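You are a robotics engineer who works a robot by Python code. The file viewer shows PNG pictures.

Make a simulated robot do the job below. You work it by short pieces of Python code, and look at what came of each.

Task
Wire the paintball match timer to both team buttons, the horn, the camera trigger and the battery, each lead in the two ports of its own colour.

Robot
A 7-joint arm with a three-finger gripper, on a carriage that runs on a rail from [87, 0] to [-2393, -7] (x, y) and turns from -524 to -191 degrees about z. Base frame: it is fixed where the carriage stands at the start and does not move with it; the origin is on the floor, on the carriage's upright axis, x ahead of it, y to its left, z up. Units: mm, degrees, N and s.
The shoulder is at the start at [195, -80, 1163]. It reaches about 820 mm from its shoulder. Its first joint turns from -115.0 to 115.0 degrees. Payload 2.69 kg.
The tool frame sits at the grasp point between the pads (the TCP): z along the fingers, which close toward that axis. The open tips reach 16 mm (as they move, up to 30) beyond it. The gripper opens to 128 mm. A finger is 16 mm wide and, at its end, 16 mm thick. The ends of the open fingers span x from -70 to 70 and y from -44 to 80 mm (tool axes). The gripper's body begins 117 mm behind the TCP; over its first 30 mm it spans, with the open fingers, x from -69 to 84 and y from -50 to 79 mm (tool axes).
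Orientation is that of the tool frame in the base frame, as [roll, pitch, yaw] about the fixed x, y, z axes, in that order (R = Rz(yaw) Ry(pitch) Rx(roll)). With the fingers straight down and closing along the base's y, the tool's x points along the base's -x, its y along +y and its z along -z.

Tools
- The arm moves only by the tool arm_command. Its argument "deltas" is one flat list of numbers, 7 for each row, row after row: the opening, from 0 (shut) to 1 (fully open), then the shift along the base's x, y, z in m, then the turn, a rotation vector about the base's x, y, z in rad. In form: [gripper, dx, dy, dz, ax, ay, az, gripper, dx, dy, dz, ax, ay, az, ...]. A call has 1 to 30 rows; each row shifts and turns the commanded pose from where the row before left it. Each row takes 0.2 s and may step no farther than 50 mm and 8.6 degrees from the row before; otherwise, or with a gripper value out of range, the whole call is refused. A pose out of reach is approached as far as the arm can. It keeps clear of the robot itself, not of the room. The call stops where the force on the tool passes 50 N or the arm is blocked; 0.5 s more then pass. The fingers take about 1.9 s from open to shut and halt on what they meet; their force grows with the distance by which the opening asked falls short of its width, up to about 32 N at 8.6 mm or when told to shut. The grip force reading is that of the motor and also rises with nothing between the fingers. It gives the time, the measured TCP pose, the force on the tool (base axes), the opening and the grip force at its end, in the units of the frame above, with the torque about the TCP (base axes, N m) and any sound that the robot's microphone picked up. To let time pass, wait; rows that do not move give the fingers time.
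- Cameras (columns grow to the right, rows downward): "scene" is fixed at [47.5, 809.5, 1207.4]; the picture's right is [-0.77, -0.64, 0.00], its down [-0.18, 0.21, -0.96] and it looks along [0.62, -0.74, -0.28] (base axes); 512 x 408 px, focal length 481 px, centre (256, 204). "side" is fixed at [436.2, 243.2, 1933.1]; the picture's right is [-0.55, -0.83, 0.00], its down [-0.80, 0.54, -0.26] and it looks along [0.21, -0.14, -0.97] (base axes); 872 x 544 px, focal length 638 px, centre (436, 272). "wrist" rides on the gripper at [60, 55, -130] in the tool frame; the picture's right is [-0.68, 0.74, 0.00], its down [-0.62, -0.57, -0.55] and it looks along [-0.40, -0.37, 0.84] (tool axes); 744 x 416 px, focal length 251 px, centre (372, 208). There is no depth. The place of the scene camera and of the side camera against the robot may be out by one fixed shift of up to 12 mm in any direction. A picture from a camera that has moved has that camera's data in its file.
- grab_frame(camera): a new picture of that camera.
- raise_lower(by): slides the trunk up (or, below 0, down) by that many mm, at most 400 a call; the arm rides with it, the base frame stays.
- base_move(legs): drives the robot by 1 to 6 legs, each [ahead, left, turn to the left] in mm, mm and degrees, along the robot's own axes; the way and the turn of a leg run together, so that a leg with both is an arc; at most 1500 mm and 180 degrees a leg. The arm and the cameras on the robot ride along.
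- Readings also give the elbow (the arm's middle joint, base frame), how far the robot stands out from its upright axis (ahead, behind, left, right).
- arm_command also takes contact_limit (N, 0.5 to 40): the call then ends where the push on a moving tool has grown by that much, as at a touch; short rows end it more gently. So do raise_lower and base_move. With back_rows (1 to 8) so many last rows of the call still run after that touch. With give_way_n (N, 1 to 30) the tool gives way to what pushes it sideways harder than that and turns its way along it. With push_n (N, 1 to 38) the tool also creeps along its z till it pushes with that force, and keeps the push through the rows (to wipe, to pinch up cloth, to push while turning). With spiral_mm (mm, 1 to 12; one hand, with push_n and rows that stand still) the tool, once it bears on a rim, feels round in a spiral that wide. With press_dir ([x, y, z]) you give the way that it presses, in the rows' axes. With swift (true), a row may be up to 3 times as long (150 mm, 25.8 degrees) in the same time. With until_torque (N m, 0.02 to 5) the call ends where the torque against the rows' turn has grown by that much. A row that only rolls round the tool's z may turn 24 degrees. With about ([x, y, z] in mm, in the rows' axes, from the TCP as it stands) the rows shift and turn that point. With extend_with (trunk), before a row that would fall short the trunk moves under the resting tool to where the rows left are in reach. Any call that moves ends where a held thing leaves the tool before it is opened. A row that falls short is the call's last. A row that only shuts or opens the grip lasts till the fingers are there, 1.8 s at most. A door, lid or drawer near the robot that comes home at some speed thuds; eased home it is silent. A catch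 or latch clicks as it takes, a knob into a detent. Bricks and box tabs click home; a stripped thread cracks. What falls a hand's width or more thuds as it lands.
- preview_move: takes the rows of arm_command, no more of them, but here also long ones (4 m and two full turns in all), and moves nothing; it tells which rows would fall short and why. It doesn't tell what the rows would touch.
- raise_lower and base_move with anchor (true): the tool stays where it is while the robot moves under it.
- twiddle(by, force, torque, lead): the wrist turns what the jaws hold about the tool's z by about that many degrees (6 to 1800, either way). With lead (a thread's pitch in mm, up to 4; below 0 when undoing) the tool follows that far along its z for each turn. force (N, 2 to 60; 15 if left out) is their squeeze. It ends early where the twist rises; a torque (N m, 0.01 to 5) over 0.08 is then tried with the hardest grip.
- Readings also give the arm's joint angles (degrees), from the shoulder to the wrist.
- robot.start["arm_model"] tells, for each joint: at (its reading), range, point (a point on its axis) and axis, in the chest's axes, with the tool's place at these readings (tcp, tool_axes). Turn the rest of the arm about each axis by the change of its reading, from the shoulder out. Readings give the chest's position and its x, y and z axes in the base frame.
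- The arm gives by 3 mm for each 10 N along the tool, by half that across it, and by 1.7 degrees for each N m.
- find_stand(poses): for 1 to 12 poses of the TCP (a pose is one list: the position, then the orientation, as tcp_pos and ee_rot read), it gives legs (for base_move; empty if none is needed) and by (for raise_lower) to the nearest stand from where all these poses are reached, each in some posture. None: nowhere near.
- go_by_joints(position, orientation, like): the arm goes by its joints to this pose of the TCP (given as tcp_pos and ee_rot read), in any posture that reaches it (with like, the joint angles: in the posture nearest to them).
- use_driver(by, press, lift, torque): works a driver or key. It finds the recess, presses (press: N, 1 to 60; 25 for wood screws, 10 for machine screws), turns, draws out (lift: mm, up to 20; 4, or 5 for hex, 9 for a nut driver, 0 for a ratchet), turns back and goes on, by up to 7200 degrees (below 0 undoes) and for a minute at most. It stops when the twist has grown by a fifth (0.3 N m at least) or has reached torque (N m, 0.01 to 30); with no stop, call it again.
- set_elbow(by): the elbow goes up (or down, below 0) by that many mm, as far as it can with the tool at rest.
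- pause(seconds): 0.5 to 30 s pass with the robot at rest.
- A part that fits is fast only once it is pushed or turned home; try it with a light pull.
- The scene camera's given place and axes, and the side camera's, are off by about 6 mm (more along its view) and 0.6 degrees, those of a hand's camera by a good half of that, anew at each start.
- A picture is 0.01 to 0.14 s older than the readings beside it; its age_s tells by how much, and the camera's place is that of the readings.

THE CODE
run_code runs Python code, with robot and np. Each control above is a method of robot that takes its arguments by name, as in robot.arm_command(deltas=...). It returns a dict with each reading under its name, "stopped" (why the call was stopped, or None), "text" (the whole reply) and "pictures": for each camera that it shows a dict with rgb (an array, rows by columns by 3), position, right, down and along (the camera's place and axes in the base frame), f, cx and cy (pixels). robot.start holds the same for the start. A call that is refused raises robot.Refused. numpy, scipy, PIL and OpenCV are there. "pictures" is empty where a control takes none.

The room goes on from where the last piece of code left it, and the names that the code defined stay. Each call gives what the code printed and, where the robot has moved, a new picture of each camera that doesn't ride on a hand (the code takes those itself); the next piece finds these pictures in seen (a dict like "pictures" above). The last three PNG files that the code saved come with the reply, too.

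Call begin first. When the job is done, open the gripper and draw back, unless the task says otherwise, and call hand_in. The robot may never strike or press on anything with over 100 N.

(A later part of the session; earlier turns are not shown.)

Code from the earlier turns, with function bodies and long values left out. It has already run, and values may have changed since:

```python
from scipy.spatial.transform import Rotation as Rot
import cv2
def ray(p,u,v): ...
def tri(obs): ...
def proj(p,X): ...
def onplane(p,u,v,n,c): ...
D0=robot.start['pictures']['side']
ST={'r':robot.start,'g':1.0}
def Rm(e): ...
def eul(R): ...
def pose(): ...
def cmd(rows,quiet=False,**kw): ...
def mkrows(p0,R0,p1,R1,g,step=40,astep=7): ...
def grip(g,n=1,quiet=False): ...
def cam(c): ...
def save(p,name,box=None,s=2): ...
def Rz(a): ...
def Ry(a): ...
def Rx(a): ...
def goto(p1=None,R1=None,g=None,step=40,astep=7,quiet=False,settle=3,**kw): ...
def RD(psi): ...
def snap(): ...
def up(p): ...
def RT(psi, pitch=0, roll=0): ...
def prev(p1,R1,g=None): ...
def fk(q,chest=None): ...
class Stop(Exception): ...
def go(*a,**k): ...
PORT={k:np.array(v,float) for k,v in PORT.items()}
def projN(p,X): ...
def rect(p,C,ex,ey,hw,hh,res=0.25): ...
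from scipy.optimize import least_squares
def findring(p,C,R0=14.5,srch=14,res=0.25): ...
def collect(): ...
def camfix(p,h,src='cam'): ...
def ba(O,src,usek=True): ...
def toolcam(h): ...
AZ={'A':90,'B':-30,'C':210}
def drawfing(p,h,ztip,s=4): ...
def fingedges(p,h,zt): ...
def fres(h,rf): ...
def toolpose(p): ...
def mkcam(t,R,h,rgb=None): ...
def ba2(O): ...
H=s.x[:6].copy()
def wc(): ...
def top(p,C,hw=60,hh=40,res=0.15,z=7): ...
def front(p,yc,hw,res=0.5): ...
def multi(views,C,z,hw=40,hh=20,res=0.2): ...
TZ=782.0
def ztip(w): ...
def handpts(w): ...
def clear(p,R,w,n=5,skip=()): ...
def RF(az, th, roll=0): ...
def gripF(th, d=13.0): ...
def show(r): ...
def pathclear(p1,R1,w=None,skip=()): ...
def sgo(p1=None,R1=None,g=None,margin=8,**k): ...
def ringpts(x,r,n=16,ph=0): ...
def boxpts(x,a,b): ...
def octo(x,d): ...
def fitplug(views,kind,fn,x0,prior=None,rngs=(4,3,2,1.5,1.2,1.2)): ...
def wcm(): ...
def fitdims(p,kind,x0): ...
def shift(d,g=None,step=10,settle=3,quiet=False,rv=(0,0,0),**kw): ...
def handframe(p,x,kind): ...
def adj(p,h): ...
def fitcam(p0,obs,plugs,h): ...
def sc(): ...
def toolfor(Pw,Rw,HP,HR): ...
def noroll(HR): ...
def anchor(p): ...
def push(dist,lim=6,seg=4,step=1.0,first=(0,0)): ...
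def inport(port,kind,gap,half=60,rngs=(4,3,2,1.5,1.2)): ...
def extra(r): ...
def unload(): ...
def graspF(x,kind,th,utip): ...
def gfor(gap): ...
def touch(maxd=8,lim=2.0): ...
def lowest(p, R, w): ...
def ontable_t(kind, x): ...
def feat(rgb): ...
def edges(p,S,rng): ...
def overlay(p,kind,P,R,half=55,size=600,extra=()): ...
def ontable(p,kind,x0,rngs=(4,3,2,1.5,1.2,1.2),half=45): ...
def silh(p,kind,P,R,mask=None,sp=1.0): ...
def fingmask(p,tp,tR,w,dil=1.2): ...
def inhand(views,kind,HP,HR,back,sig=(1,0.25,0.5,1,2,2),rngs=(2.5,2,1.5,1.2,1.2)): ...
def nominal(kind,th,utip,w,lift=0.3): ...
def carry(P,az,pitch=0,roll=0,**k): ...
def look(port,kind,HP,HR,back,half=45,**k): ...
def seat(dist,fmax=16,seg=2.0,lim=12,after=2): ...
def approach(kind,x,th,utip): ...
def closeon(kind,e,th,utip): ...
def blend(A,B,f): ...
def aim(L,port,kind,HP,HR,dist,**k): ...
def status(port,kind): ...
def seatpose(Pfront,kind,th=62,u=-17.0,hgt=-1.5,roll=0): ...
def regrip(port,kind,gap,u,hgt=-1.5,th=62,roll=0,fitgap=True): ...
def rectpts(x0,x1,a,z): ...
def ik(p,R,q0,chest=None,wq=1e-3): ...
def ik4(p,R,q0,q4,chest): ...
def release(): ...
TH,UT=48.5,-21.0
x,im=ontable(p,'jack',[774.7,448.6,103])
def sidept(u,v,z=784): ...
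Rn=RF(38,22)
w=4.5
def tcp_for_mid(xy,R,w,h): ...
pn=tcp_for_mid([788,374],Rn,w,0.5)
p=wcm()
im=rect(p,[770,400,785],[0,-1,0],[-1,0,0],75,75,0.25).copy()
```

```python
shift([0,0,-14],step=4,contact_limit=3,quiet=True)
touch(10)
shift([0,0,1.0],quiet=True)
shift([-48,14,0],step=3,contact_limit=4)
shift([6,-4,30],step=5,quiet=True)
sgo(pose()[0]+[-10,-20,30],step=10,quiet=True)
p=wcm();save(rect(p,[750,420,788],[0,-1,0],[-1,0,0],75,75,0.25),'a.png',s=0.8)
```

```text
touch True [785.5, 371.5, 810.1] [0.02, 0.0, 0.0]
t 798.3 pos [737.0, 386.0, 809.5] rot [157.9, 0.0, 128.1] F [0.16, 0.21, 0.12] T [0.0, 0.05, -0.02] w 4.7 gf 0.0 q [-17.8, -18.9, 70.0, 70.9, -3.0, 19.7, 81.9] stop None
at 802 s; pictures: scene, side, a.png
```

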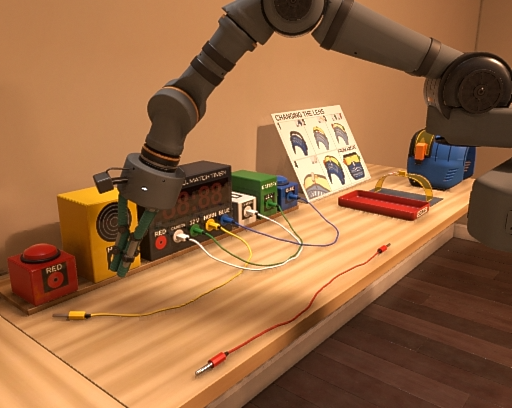

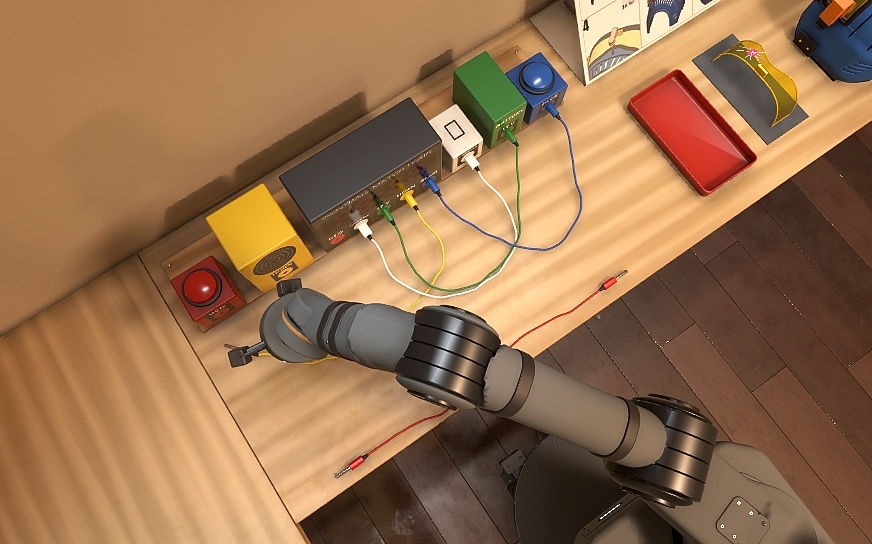

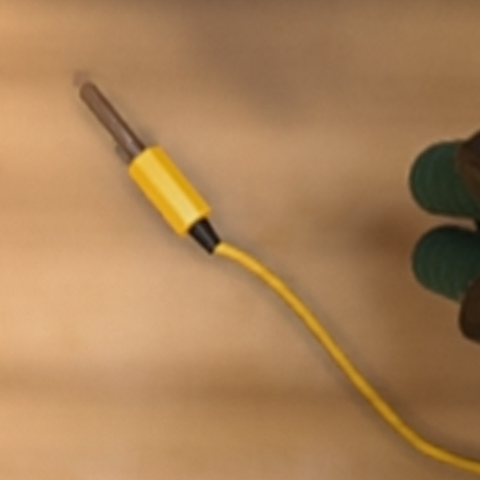

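```python
x,im=ontable(p,'jack',[776.3,450.6,37.6]);pg,Rg=graspF(x,'jack',TH,UT);print(pg,clear(pg,Rg,23,3,skip=('table',)))
sgo(pg+[-8,-6,33],Rg,g=gfor(18),step=15,astep=3)
p,x,x_,im,e=approach('jack',x,TH,UT);save(im,'a.png',s=0.7);show(ST['r'])
```

```text
on table [774.43 449.85  38.98] [0.13 0.11 0.16] 0.22
[746.25 427.04 811.18] [(np.float64(50.6), 'fA', 'board'), (np.float64(53.3), 'fC', 'board'), (np.float64(57.4), 'fA', 'red')]
t 804.4 pos [736.2, 419.6, 842.2] rot [131.5, 0.2, 128.7] F [-0.14, 0.21, -0.03] T [0.03, 0.01, -0.02] w 23.5 gf 0.0 q [-10.3, -32.6, 67.8, 95.0, 15.7, -36.6, 96.7] stop None
on table [771.42 449.43  38.67] [0.23 0.19 0.42] 0.11
on table [770.96 449.03  38.29] [0.18 0.15 0.36] 0.08
touch True [743.8, 427.1, 813.0] [0.31, -0.19, 0.28]
dz 0.02
err by earlier fit (plug axes) [-1.37  0.17 -2.09]
on table [772.37 449.91  38.71] [0.25 0.19 0.34] 0.14
err (plug axes) [ 0.07 -0.03 -2.09]
t 811.1 pos [743.8, 427.1, 813.0] rot [131.5, 0.2, 128.7] F [0.31, -0.19, 0.28] T [-0.04, 0.01, 0.01] w 23.5 gf 0.1 q [-11.7, -31.0, 74.0, 88.4, 15.2, -36.1, 96.6] stop None
at 811 s; pictures: scene, side, a.png
```

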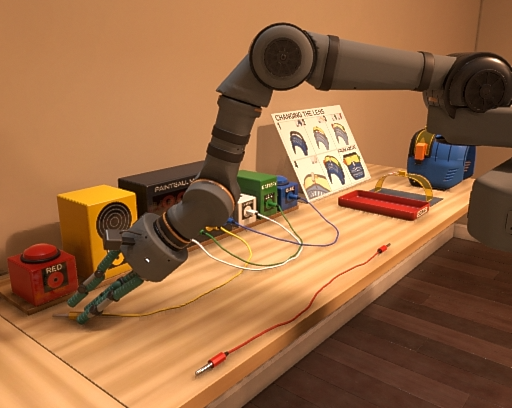

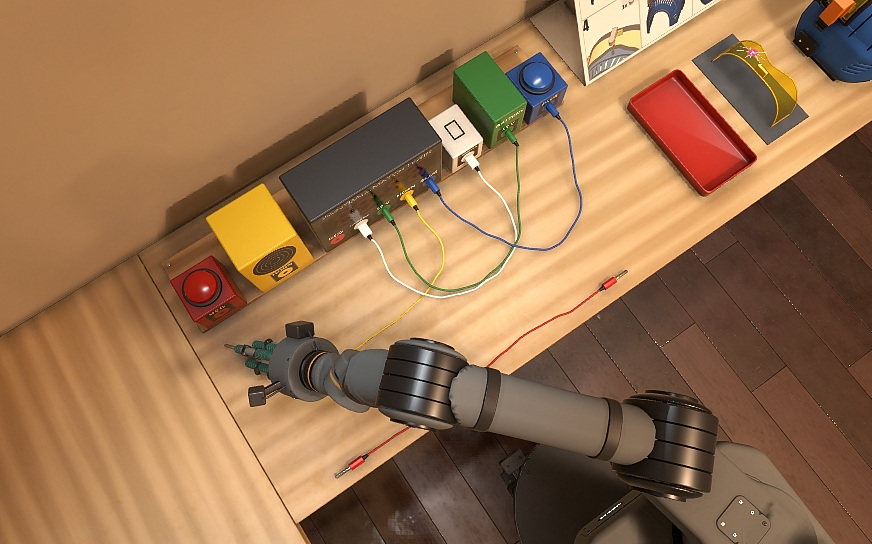

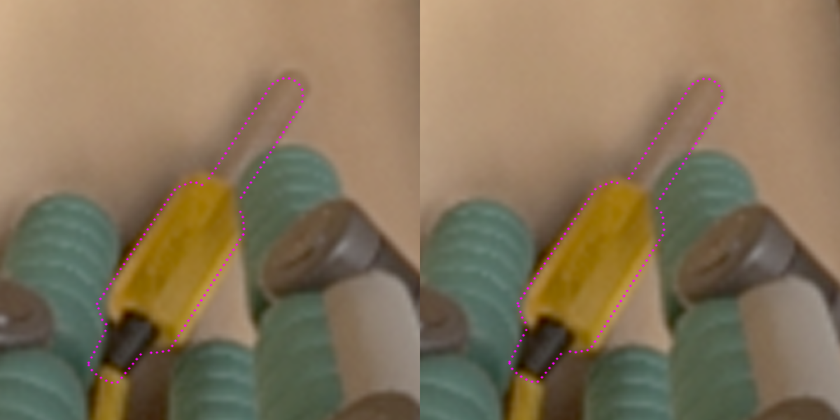

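```python
nom,fit,im=closeon('jack',e*[1,1,0],TH,UT);save(im,'a.png',s=0.7)
HP,HR=blend(nom,fit,0.8)
assert 14<ST['r']['gripper_width']<17
carry([765,400,830],20)
carry([765,320,835],0)
carry(PORT['pHORN']-[30+14,0,0],0,step=8)
L=look('pHORN','jack',HP,HR,22.5,half=55,rngs=(1.5,1.5,1.2));save(L['im'],'b.png',s=0.8)
```

```text
touch False [741.8, 426.9, 811.3] [0.0, 0.29, 2.23]
t 821.0 pos [740.6, 426.1, 811.2] rot [131.6, -0.1, 128.9] F [-0.29, 1.07, 2.74] T [0.09, -0.02, -0.01] w 15.7 gf 31.9 q [-11.6, -31.0, 74.3, 88.0, 14.6, -35.7, 96.9] stop None
in hand d [ 0.75  0.46 -0.25 -0.08 -0.4  -3.57] sd [0.37 0.24 0.43 0.63 0.67 0.46] 0.16
t 823.8 pos [742.8, 427.5, 828.5] rot [131.7, -0.1, 128.8] F [-0.04, -0.12, 0.08] T [-0.01, 0.02, 0.01] w 15.7 gf 31.7 q [-11.3, -31.4, 71.0, 90.3, 14.8, -34.4, 96.2] stop None
t 826.6 pos [732.0, 386.0, 856.8] rot [131.5, -0.1, 112.7] F [0.13, -0.44, 0.09] T [-0.04, 0.03, -0.03] w 15.7 gf 32.1 q [-15.8, -30.6, 63.6, 103.3, 41.2, -42.5, 92.3] stop None
t 828.9 pos [726.5, 320.8, 856.7] rot [131.8, 0.2, 93.0] F [0.04, -0.41, -0.02] T [0.01, 0.03, 0.0] w 15.7 gf 31.7 q [-21.0, -26.3, 62.2, 108.0, 64.5, -48.5, 92.1] stop None
t 831.1 pos [756.3, 302.7, 853.8] rot [132.0, 0.0, 92.8] F [0.11, 0.04, -0.26] T [0.02, -0.02, 0.0] w 15.7 gf 31.7 q [-18.8, -24.1, 63.2, 104.3, 61.3, -45.5, 89.1] stop None
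anchor [] [0. 0. 0.]
in hand d [ 0.83 -0.35 -0.08 -0.87 -0.27  0.31] sd [0.33 0.22 0.48 1.54 0.63 0.3 ] 0.25
tip-port [-12.49  -2.48  -0.32] (unfitted [-13.32  -2.41  -0.49] ) rpy [-0.98 -0.13  0.27]
at 832 s; pictures: scene, side, a.png, b.png
```

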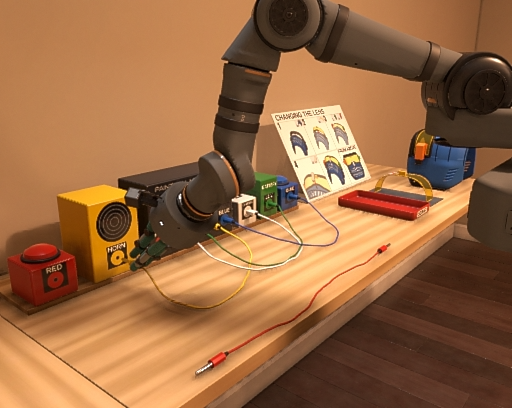

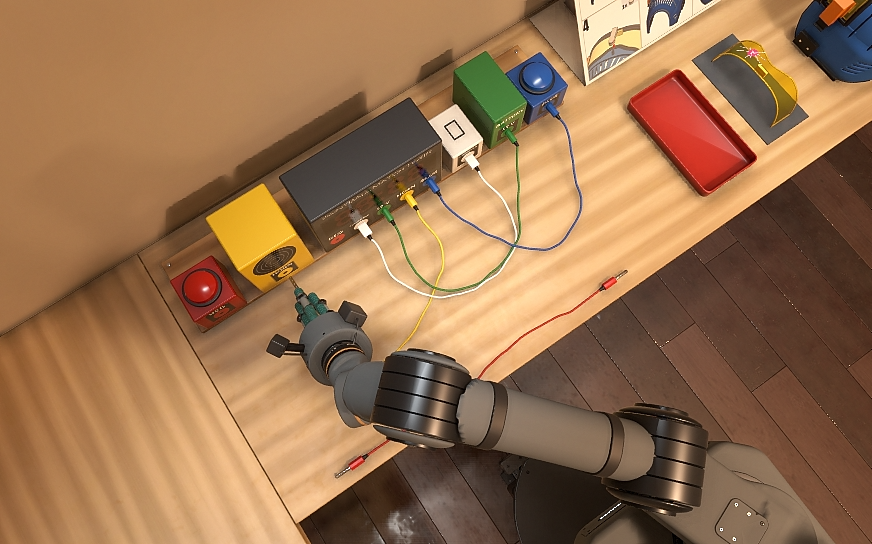

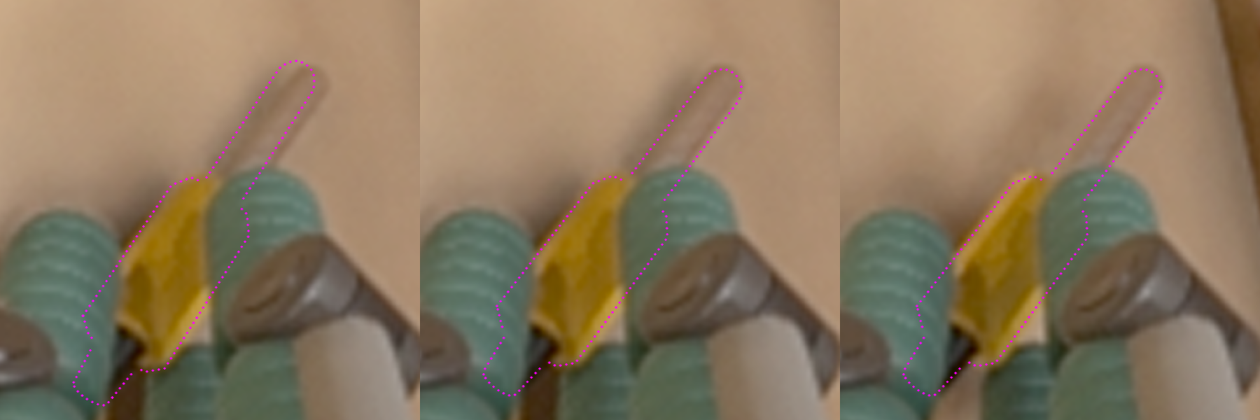

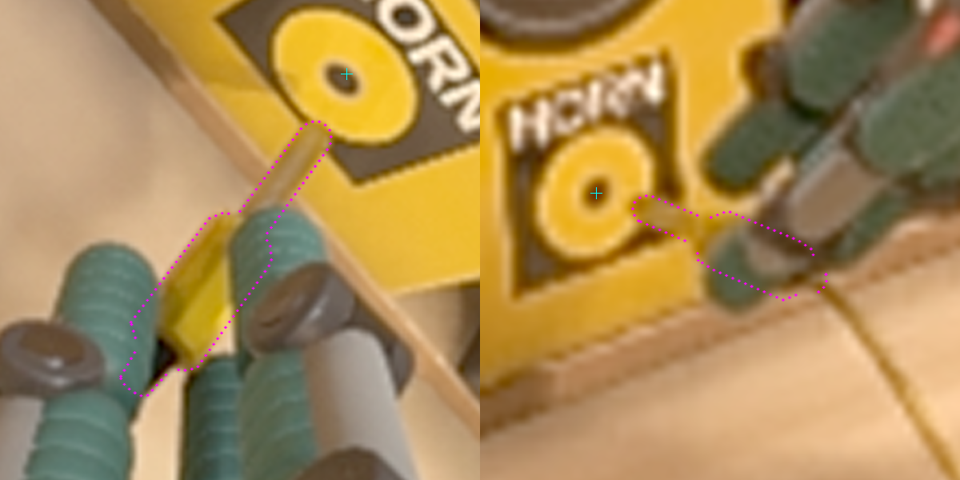

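```python
print(findring(L['p'],PORT['pHORN'],srch=4),findring(L['p'],PORT['pHORN'],srch=2.5))
HP,HR=blend((HP,HR),(L['HP'],L['HR']),0.5)
aim(L,'pHORN','jack',HP,HR,5.5)
L=look('pHORN','jack',HP,HR,22.5,half=50,rngs=(1.5,1.2));save(L['im'],'a.png',s=0.8)
print(findring(L['p'],PORT['pHORN'],srch=2.5),PORT['pHORN'])
```

```text
(array([836.37, 306.36, 829.23]), np.float64(0.9722222222222222), np.float64(15.304974585707932), np.float64(0.024856852276361054)) (array([836.37, 306.36, 829.23]), np.float64(0.9722222222222222), np.float64(15.304974673797936), np.float64(0.024856858791957665))
move [7.41 2.35 0.4 ] [ 0.55  0.   -0.11]
anchor [] [0. 0. 0.]
in hand d [ 0.4  -0.33 -0.35 -0.91 -1.31  0.69] sd [0.38 0.23 0.53 1.57 0.78 0.34] 0.25
tip-port [-4.04  0.19  0.76] (unfitted [-4.42 -0.12 -0.07] ) rpy [-0.68 -1.25  0.71]
(array([836.37, 306.52, 828.28]), np.float64(0.9305555555555556), np.float64(15.37628270716743), np.float64(0.0761920687756175)) [836.37 306.97 831.03]
at 837 s; pictures: scene, side, a.png
```

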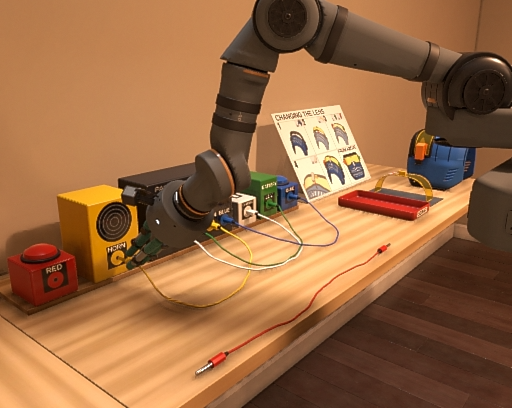

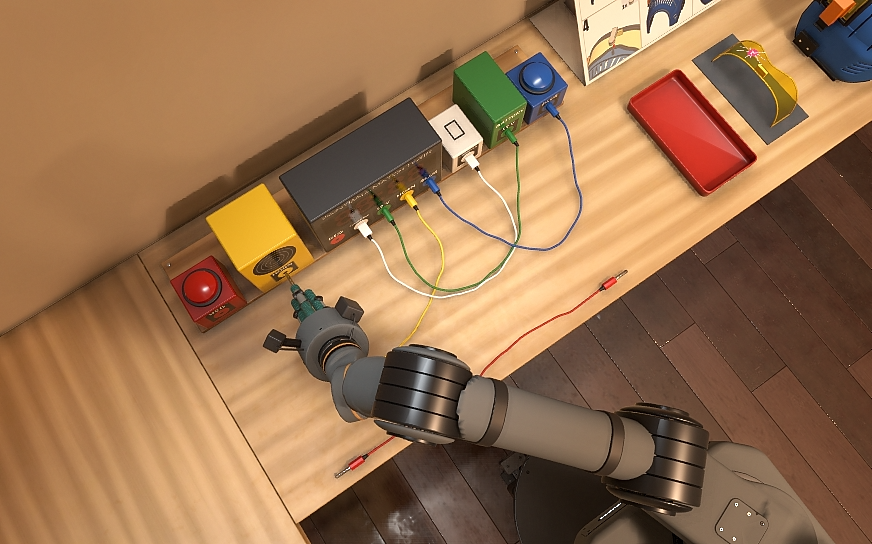

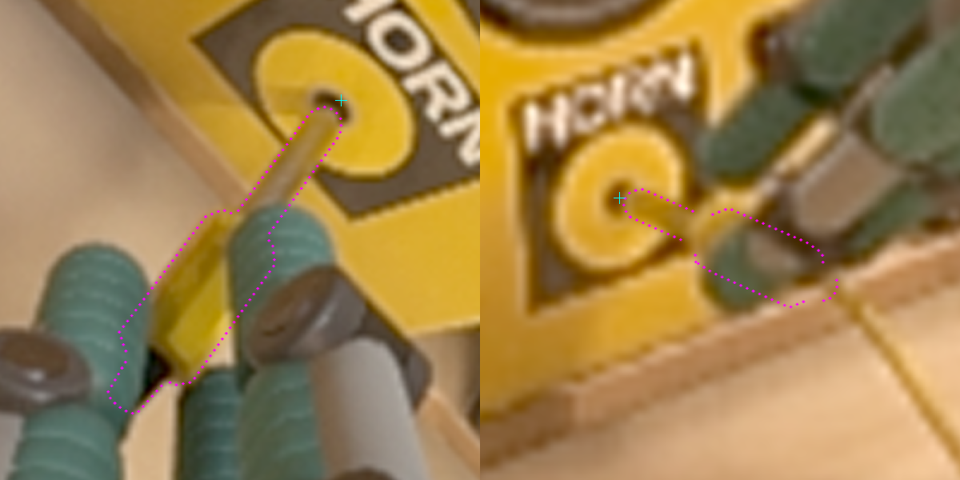

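```python
def anchor(p):
    ob=[]
    for k,C in PORT.items():
        uv,z=projN(p,C);d=C-p['position'];dist=np.linalg.norm(d)
        if z<30 or not(15<uv[0]<729 and 15<uv[1]<401) or dist>300 or d[0]/dist<0.2:continue
        P,inl,r,el=findring(p,C,srch=4)
        if inl>0.6 and 13.6<r<15.7 and el<0.5: ob.append((k,C,projN(p,P)[0],inl))
    def mk(x): return p['tp']+x[:3],Rot.from_rotvec(np.radians(x[3:])).as_matrix()@p['tR']
    f=lambda x:np.concatenate([(projN(mkcam(*mk(x),H),C)[0]-uv)/(0.15 if inl>.85 else 0.4) for k,C,uv,inl in ob]+[x[:3]/0.55,x[3:]/0.06])
    x=least_squares(f,np.zeros(6)).x
    t,R=mk(x);q=mkcam(t,R,H,p['rgb']);q.update(tp=t,tR=R,w=p['w'],mask=p['mask']);print('anchor',[o[0] for o in ob],x[:3]);return q
L=look('pHORN','jack',HP,HR,22.5,half=50,rngs=(1.5,1.2))
e=np.clip((L['err']+L['err0'])/2,-1.3,1.3)
shift([0.3,-e[1],-e[2]*0.9],quiet=True)
r=push(9,lim=5,seg=3)
F=r.get('mean force')
if not r['stopped'] and F[0]>-3:
    r=seat(14,fmax=10,seg=3)
    if not r['stopped']: r=seat(20,fmax=16,seg=2,after=3)
save(np.hstack([L['im'][:,:600],status('pHORN','jack')]),'a.png',s=0.7)
```

```text
anchor ['pHORN', 'tRED', 'tCAM'] [0.94 0.04 1.44]
in hand d [ 1.05 -0.46 -0.69 -0.67  0.07  0.35] sd [0.35 0.26 0.62 1.42 0.81 0.37] 0.28
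tip-port [-2.42 -0.23  0.64] (unfitted [-3.47 -0.1   1.4 ] ) rpy [-0.46  0.1   0.37]
3 [768.1, 304.7, 854.2] [0.02, -0.5, 0.29] [0.0, 0.0, -0.03] 15.7 []
6 [770.5, 305.3, 853.7] [0.22, -0.27, 0.29] [0.04, -0.02, 0.01] 15.7 []
9 [773.1, 306.1, 854.3] [-0.1, 0.15, -0.22] [-0.01, 0.0, 0.04] 15.7 []
3 [776.3, 305.5, 854.5] [0.08, 0.1, 0.32] [0.03, -0.01, 0.01] 15.7 []
6 [778.3, 305.0, 855.3] [-2.32, -0.84, 1.33] [-0.04, -0.01, -0.03] 15.7 []
9 [781.2, 306.9, 853.8] [-2.57, -0.58, -0.11] [-0.02, 0.08, -0.02] 15.7 []
12 [783.4, 306.1, 854.3] [-3.01, -0.47, 0.12] [0.04, 0.05, -0.08] 15.7 []
15 [784.2, 306.3, 854.3] [-4.26, -0.52, 0.04] [0.02, 0.06, -0.07] 15.7 []
2 [784.7, 307.4, 854.0] [-7.75, -1.19, 1.28] [-0.02, 0.1, -0.09] 15.7 []
4 [787.4, 306.3, 854.3] [-9.16, -1.0, 2.01] [0.02, 0.13, -0.08] 15.7 []
6 [787.0, 306.9, 854.2] [-11.34, -1.14, 2.32] [-0.01, 0.18, -0.03] 15.7 []
8 [789.8, 304.8, 853.6] [-9.53, -0.27, -0.53] [0.01, 0.33, 0.0] 15.7 []
10 [793.5, 305.6, 853.9] [-9.1, -0.42, -0.99] [0.01, 0.26, 0.01] 15.7 []
12 [793.2, 306.5, 854.8] [-8.94, -0.85, -0.83] [-0.05, 0.27, -0.05] 15.7 []
14 [795.9, 306.1, 853.3] [-9.62, -1.16, 0.79] [-0.01, 0.18, -0.07] 15.7 ['heard: snap']
16 [798.6, 306.8, 854.5] [-11.28, -1.07, -0.04] [-0.03, 0.31, -0.09] 15.7 []
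18 [798.6, 306.8, 854.6] [-13.56, -1.42, 0.36] [-0.03, 0.32, -0.05] 15.7 []
20 [798.7, 306.9, 854.6] [-18.57, -2.41, 2.74] [-0.04, 0.34, -0.14] 15.7 []
anchor ['tRED', 'tCAM'] [ 0.03 -0.35  0.46]
front-port [-0.94  0.22 -0.6 ] [(np.float64(1.5), 'fA', 'horn')]
at 869 s; pictures: scene, side, a.png
```

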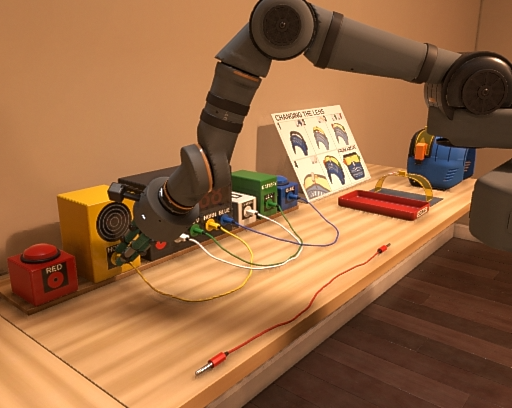

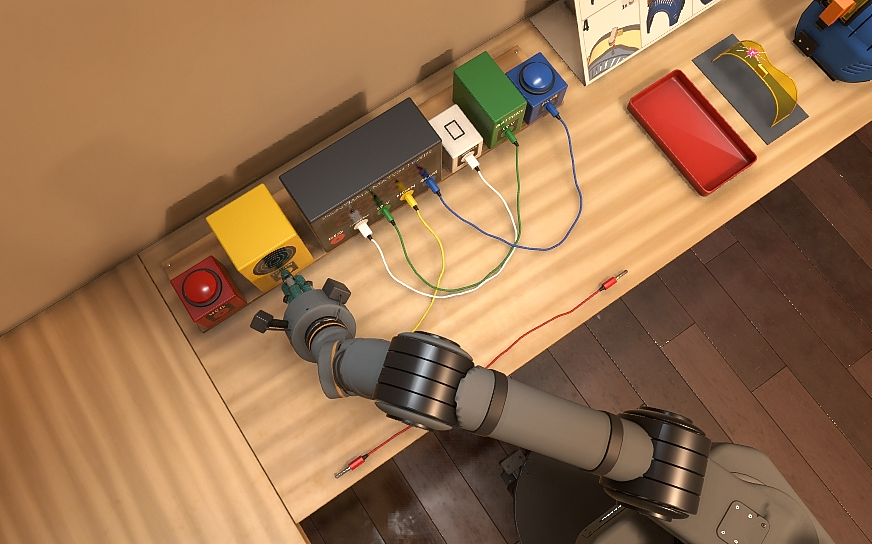

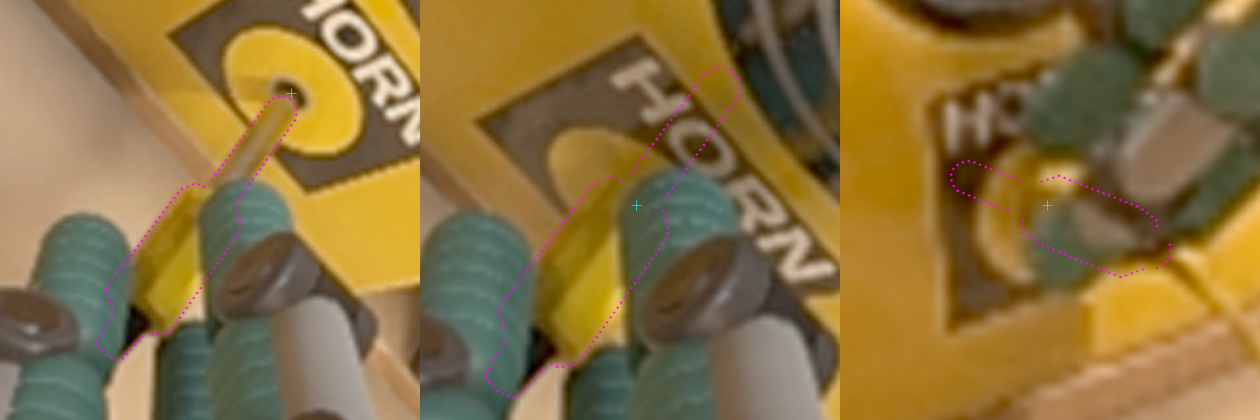

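```python
release()
shift([-8,0,25],step=5,quiet=True)
sgo([772,275,895],RF(0,36),step=10,astep=4,margin=5)
p,x,im=inport('pHORN','jack',0.5,half=36,rngs=(2,1.5,1.2))
sgo([660,320,900],RF(35,46),step=20,astep=4)
sgo([530,330,875],RF(75,48),step=20,astep=4)
p=wcm();save(np.hstack([im,cv2.resize(rect(p,[490,380,788],[0,-1,0],[-1,0,0],75,75,0.25),(600,600))]),'a.png',s=0.9)
```

```text
unloaded [798.4, 306.9, 854.5] [-1.99, -0.97, -2.31]
t 879.7 pos [790.9, 306.7, 863.9] rot [132.0, -0.6, 92.5] F [-0.27, 0.24, 0.15] T [-0.03, 0.02, -0.01] w 23.2 gf 0.1 q [-19.7, -19.6, 63.7, 97.2, 62.0, -39.7, 80.8] stop None
t 883.1 pos [770.7, 274.6, 894.9] rot [144.0, -0.5, 90.3] F [-0.07, -0.07, 0.05] T [0.0, -0.05, 0.01] w 23.2 gf 0.1 q [-25.9, -6.0, 52.0, 101.1, 80.3, -21.2, 47.8] stop None
anchor ['pHORN', 'tCAM'] [ 1.   -0.15  0.63]
gap,pitch,yaw,roll [ 0.49 -0.63 -0.86 -9.94] sd [0.2  1.67 0.3  1.91] 0.34
t 886.0 pos [660.8, 316.7, 900.3] rot [133.9, 0.6, 124.9] F [-0.28, 0.06, 0.11] T [0.01, 0.01, -0.02] w 23.2 gf 0.0 q [-2.2, -42.5, 47.3, 130.3, 24.1, -50.9, 102.1] stop None
t 888.9 pos [528.9, 329.4, 873.9] rot [132.2, -0.3, 165.1] F [0.03, 0.04, -0.45] T [-0.01, 0.0, -0.02] w 23.2 gf 0.0 q [9.8, -49.9, 56.1, 136.6, -11.2, -68.8, 100.7] stop None
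at 889 s; pictures: scene, side, a.png
```

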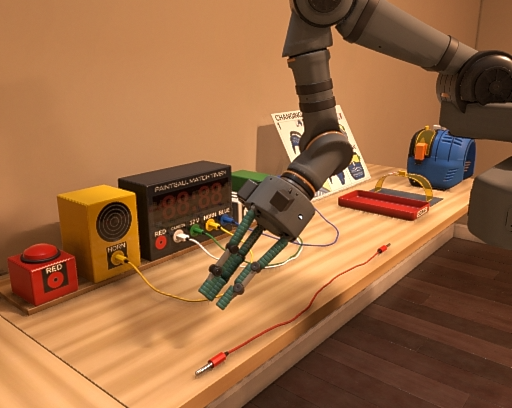

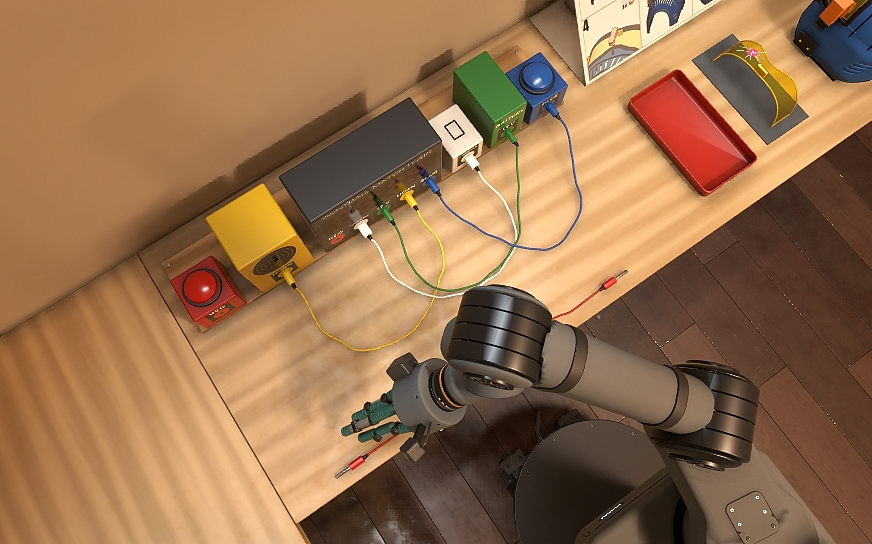

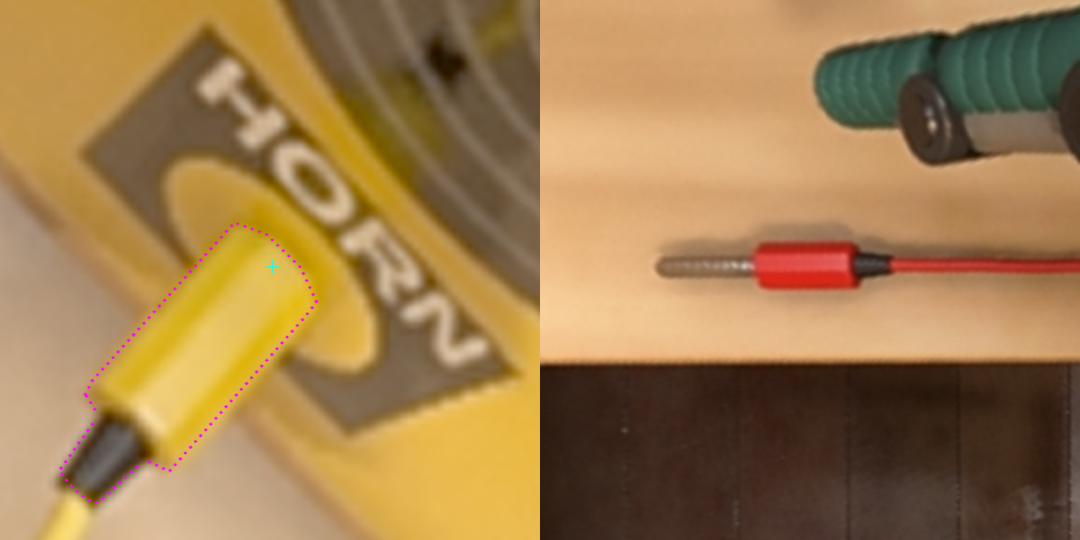

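```python
x,im=ontable(p,'jack',[491,395.2,90.5]);pg,Rg=graspF(x,'jack',TH,UT);print(pg)
sgo(pg+[0,-8,33],Rg,g=gfor(18),step=15,astep=3);print(prev(pg,Rg))
p,x,x_,im,e=approach('jack',x,TH,UT);save(im,'a.png',s=0.7);show(ST['r'])
```

```text
on table [490.99 392.66  90.52] [0.07 0.23 0.19] 0.3
[491.32 356.41 811.18]
t 890.8 pos [492.4, 350.5, 846.0] rot [131.5, -0.1, -179.8] F [-0.28, -0.23, 0.12] T [-0.03, 0.03, 0.04] w 23.2 gf 0.2 q [8.8, -48.2, 63.0, 129.0, -26.0, -66.5, 97.2] stop None
every row is in reach
on table [491.94 393.26  90.11] [0.1  0.21 0.35] 0.07
on table [490.89 392.51  90.04] [0.07 0.19 0.24] 0.08
touch True [491.0, 357.1, 812.7] [0.45, -0.24, 0.29]
dz 0.69
err by earlier fit (plug axes) [-1.09  0.87 -2.01]
on table [491.47 393.41  90.36] [0.08 0.2  0.19] 0.18
err (plug axes) [-0.44  0.64 -2.01]
t 897.1 pos [491.0, 357.1, 812.7] rot [131.4, -0.1, -179.7] F [0.45, -0.24, 0.29] T [0.01, -0.03, -0.02] w 23.2 gf 0.0 q [7.6, -47.8, 69.9, 123.9, -23.9, -68.3, 96.4] stop None
at 897 s; pictures: scene, side, a.png
```

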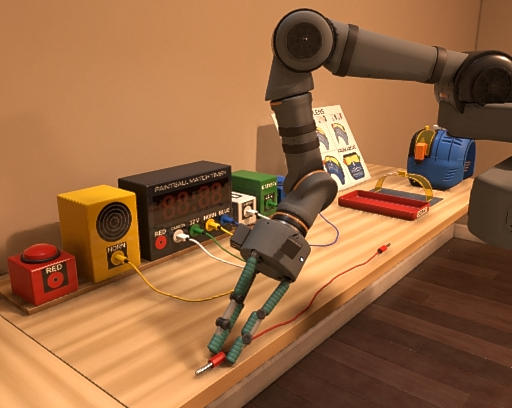

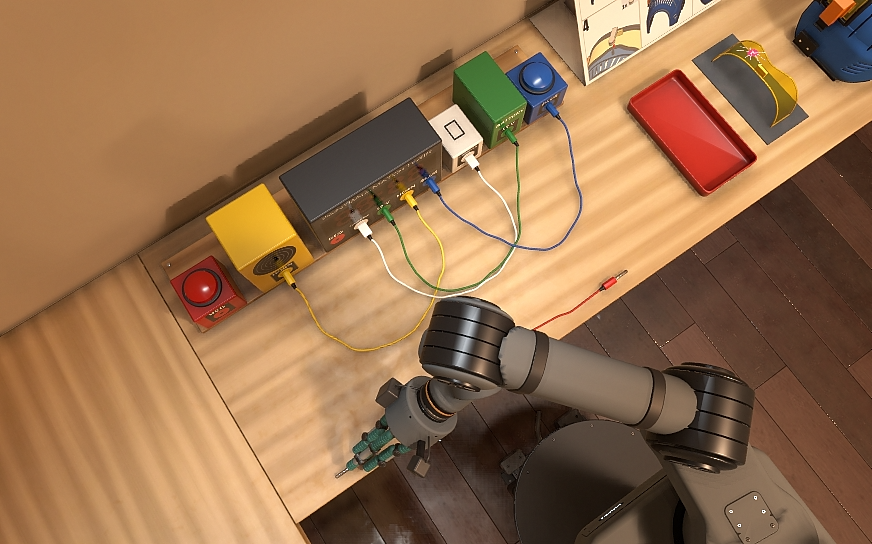

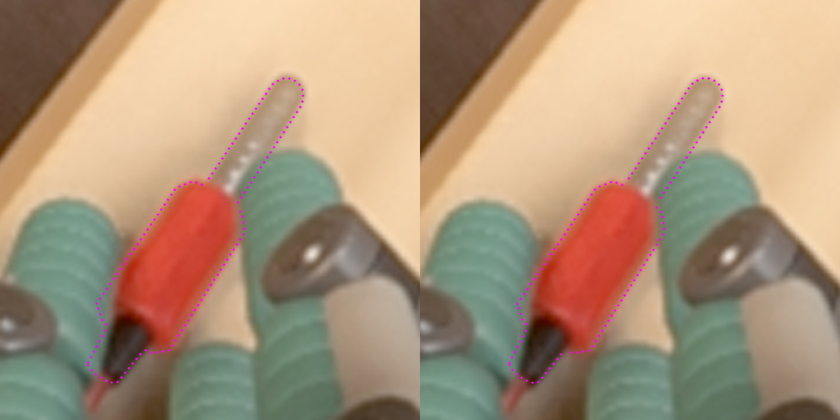

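```python
nom,fit,im=closeon('jack',e*[1,1,0],TH,UT);save(im,'a.png',s=0.7)
HP,HR=blend(nom,fit,0.8)
assert 14<ST['r']['gripper_width']<17
carry([580,410,830],75)
carry([680,450,840],58)
carry([775,490,840],45)
```

```text
touch True [492.2, 357.4, 811.3] [0.53, -0.23, 0.46]
t 907.3 pos [489.4, 356.7, 810.5] rot [131.1, -0.1, -179.7] F [0.07, 0.16, 2.42] T [0.02, 0.04, -0.01] w 15.7 gf 32.1 q [7.8, -47.9, 70.4, 123.9, -23.6, -68.9, 96.2] stop None
in hand d [ 0.36  0.04 -0.36 -0.13  0.1  -0.87] sd [0.39 0.22 0.46 0.64 0.49 0.34] 0.09
t 910.0 pos [491.0, 357.0, 829.8] rot [131.2, -0.1, -179.8] F [0.0, -0.06, -0.08] T [0.01, 0.0, 0.01] w 15.7 gf 31.4 q [7.7, -48.0, 66.1, 126.7, -24.5, -67.5, 97.0] stop None
t 913.1 pos [568.8, 372.3, 854.0] rot [131.5, 0.1, 165.9] F [0.29, -0.4, -0.09] T [0.03, -0.01, 0.01] w 15.7 gf 31.8 q [4.9, -44.5, 61.2, 122.4, -18.2, -60.2, 103.1] stop None
t 915.7 pos [664.0, 419.7, 863.6] rot [131.5, -0.1, 148.7] F [0.4, 0.35, -0.25] T [0.01, 0.0, 0.01] w 15.7 gf 32.0 q [-3.1, -38.8, 62.0, 107.3, -8.9, -44.6, 106.7] stop None
t 918.3 pos [748.9, 464.5, 865.6] rot [131.4, 0.2, 135.5] F [0.35, 0.05, 0.2] T [-0.03, 0.01, -0.02] w 15.7 gf 31.8 q [-13.3, -28.6, 68.2, 84.5, -0.8, -24.7, 100.3] stop None
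at 919 s; pictures: scene, side, a.png
```

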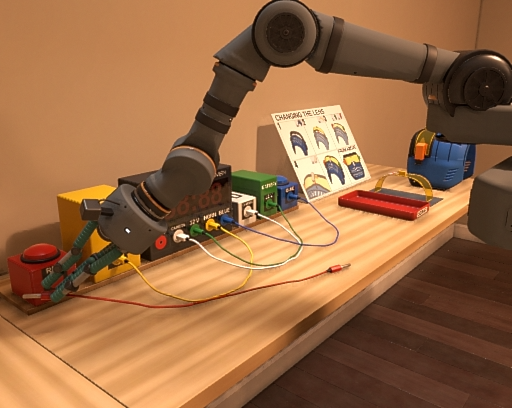

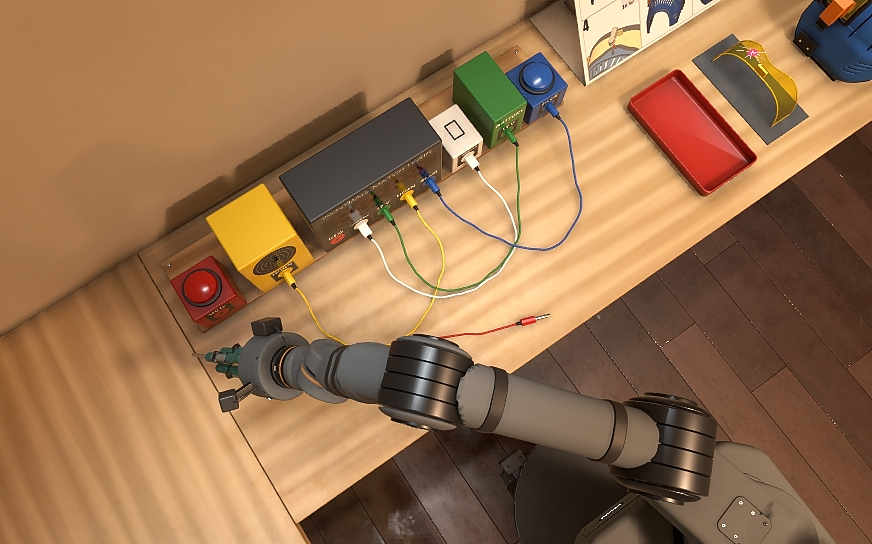

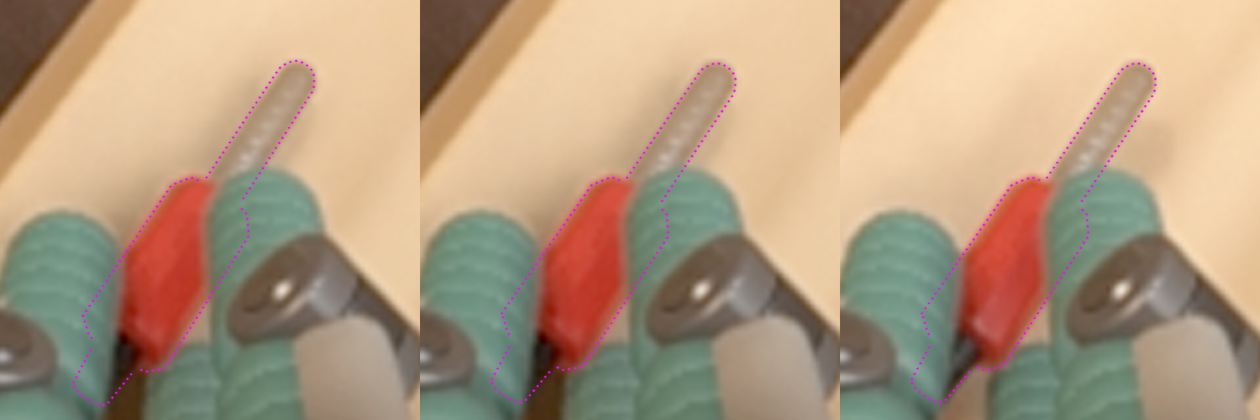

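```python
carry([770,455,838],20)
carry([775,437,833],0)
carry(PORT['pRED']-[30+14,0,0],0,step=8)
L=look('pRED','jack',HP,HR,22.5,half=55,rngs=(2,1.5,1.5,1.2));im1=L['im']
HP,HR=blend((HP,HR),(L['HP'],L['HR']),0.6)
aim(L,'pRED','jack',HP,HR,6)
L=look('pRED','jack',HP,HR,22.5,half=50,rngs=(1.5,1.2));save(np.vstack([im1,L['im']]),'a.png',s=0.7)
```

```text
t 922.9 pos [734.7, 443.3, 860.1] rot [131.6, -0.3, 110.9] F [0.03, -0.2, -0.15] T [0.0, -0.03, 0.0] w 15.7 gf 31.9 q [-30.5, -16.8, 66.1, 93.3, 49.3, -36.1, 82.1] stop None
t 925.3 pos [738.1, 435.4, 856.9] rot [131.5, -0.1, 90.7] F [0.27, -0.17, -0.26] T [0.0, 0.01, 0.03] w 15.7 gf 31.6 q [-45.5, -3.3, 70.4, 80.7, 88.3, -40.3, 61.5] stop None
t 927.2 pos [755.7, 437.0, 853.9] rot [131.5, -0.1, 90.7] F [0.27, 0.15, -0.13] T [0.0, 0.01, 0.01] w 15.7 gf 31.8 q [-45.4, -1.9, 72.7, 75.1, 91.1, -38.6, 55.6] stop None
anchor ['pRED', 'pHORN'] [ 0.94 -0.    1.14]
in hand d [ 0.5  -0.02 -0.55 -0.47  0.21 -1.28] sd [0.4  0.19 0.48 1.33 0.71 0.31] 0.27
tip-port [-11.96  -0.92  -0.3 ] (unfitted [-12.44   0.28   0.45] ) rpy [-0.45  0.3  -1.27]
move [ 6.06 -0.55 -0.26] [ 0.26 -0.22  0.76]
anchor ['pRED', 'pHORN'] [0.6  0.29 0.62]
in hand d [-0.07  0.05 -0.14 -0.36 -0.26 -0.34] sd [0.38 0.19 0.45 1.29 0.65 0.29] 0.31
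tip-port [-5.55  0.83  0.6 ] (unfitted [-5.48  1.09  0.49] ) rpy [-0.29 -0.48 -0.56]
at 931 s; pictures: scene, side, a.png
```

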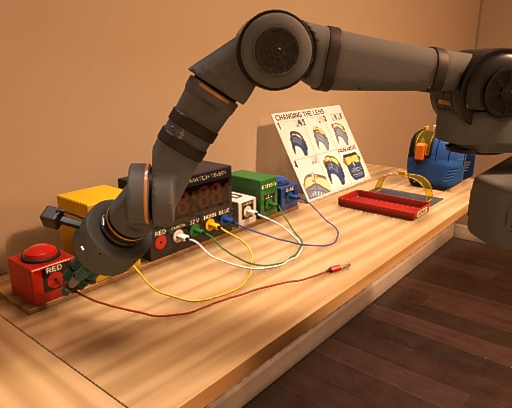

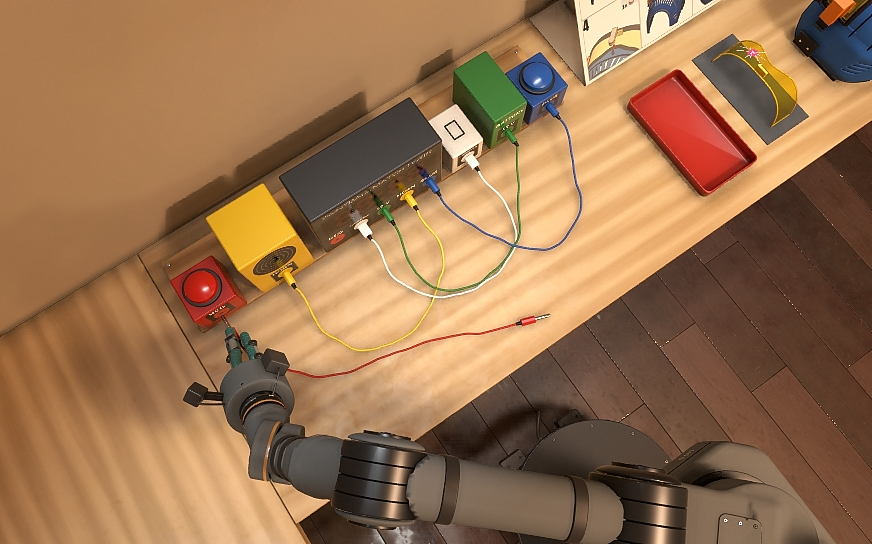

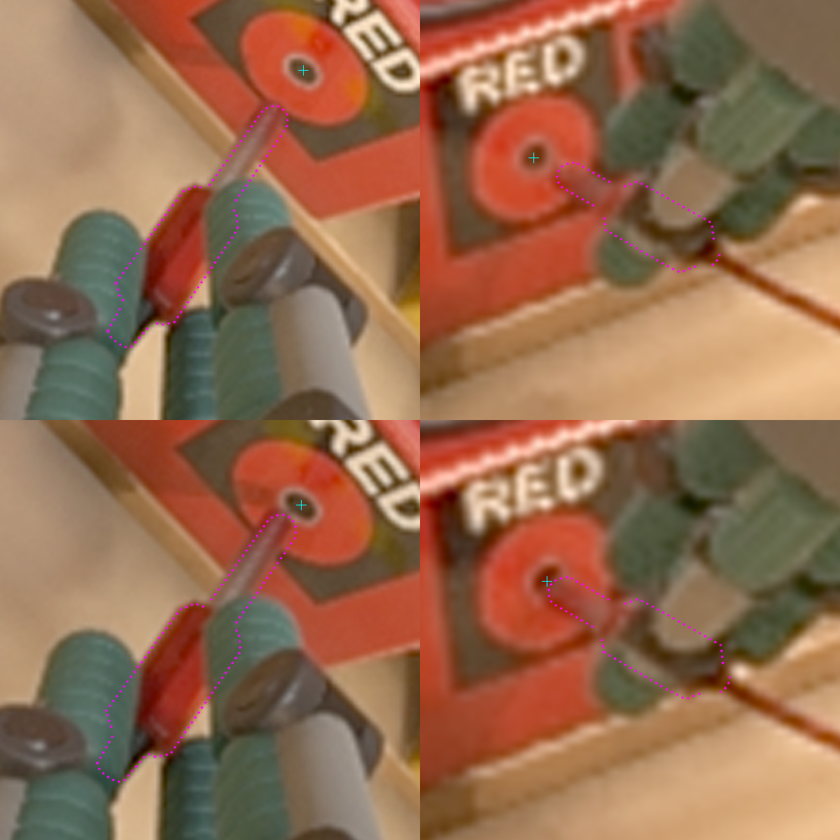

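```python
e=np.clip((L['err']+L['err0'])/2,-1.3,1.3)
shift([1.5,-e[1],-e[2]*0.9],quiet=True)
r=push(9,lim=5,seg=3)
F=r.get('mean force')
if not r['stopped'] and F[0]>-3:
    r=seat(14,fmax=10,seg=3)
    if not r['stopped']: r=seat(22,fmax=16,seg=2,after=3)
save(status('pRED','jack'),'a.png',s=0.7)
```

```text
3 [766.3, 435.2, 855.1] [0.08, -0.16, -0.2] [-0.01, 0.0, -0.01] 15.7 []
6 [769.2, 435.9, 854.7] [-0.14, -0.12, -0.12] [-0.01, 0.01, -0.04] 15.7 []
9 [771.5, 436.8, 854.9] [-0.45, -0.41, 0.19] [-0.02, -0.04, -0.05] 15.7 []
3 [776.3, 435.2, 854.0] [-0.15, 0.26, 0.18] [0.0, -0.02, 0.06] 15.7 []
6 [778.3, 436.2, 855.2] [-3.09, -0.27, 0.52] [-0.02, 0.02, -0.03] 15.7 []
9 [780.1, 436.7, 853.1] [-3.13, 0.1, 1.19] [-0.01, -0.02, -0.01] 15.7 []
12 [783.3, 435.7, 854.4] [-3.1, -0.77, 0.5] [-0.01, 0.0, -0.03] 15.7 []
15 [784.5, 436.2, 854.8] [-7.15, -1.25, 1.85] [-0.03, 0.05, -0.04] 15.7 []
2 [786.4, 436.1, 853.7] [-7.91, -1.45, 1.2] [-0.01, 0.16, -0.09] 15.7 []
4 [786.8, 436.0, 853.6] [-9.83, -1.26, 2.61] [-0.03, 0.16, -0.1] 15.7 []
6 [787.1, 436.4, 853.4] [-12.24, -1.65, 2.1] [-0.07, 0.23, -0.12] 15.7 []
8 [789.7, 437.1, 855.1] [-12.04, -0.97, 1.45] [-0.03, 0.23, -0.09] 15.7 []
10 [789.7, 436.0, 854.1] [-11.43, -0.5, 1.8] [0.02, 0.25, -0.03] 15.7 []
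12 [795.6, 436.3, 853.5] [-10.87, -1.62, 1.86] [-0.03, 0.21, -0.1] 15.7 []
14 [796.2, 436.8, 854.6] [-10.43, -2.2, 0.84] [-0.06, 0.26, -0.1] 15.7 ['heard: snap']
16 [797.3, 436.0, 854.3] [-10.64, -2.38, 2.55] [-0.09, 0.22, -0.15] 15.7 []
18 [797.5, 436.0, 854.5] [-14.86, -2.59, 2.91] [-0.03, 0.3, -0.1] 15.7 []
20 [797.6, 436.3, 854.5] [-18.84, -4.45, 3.89] [-0.14, 0.38, -0.11] 15.7 []
anchor ['pHORN'] [0.81 0.01 0.49]
front-port [-1.22 -0.02 -0.48] [(np.float64(1.7), 'fA', 'red')]
at 962 s; pictures: scene, side, a.png
```

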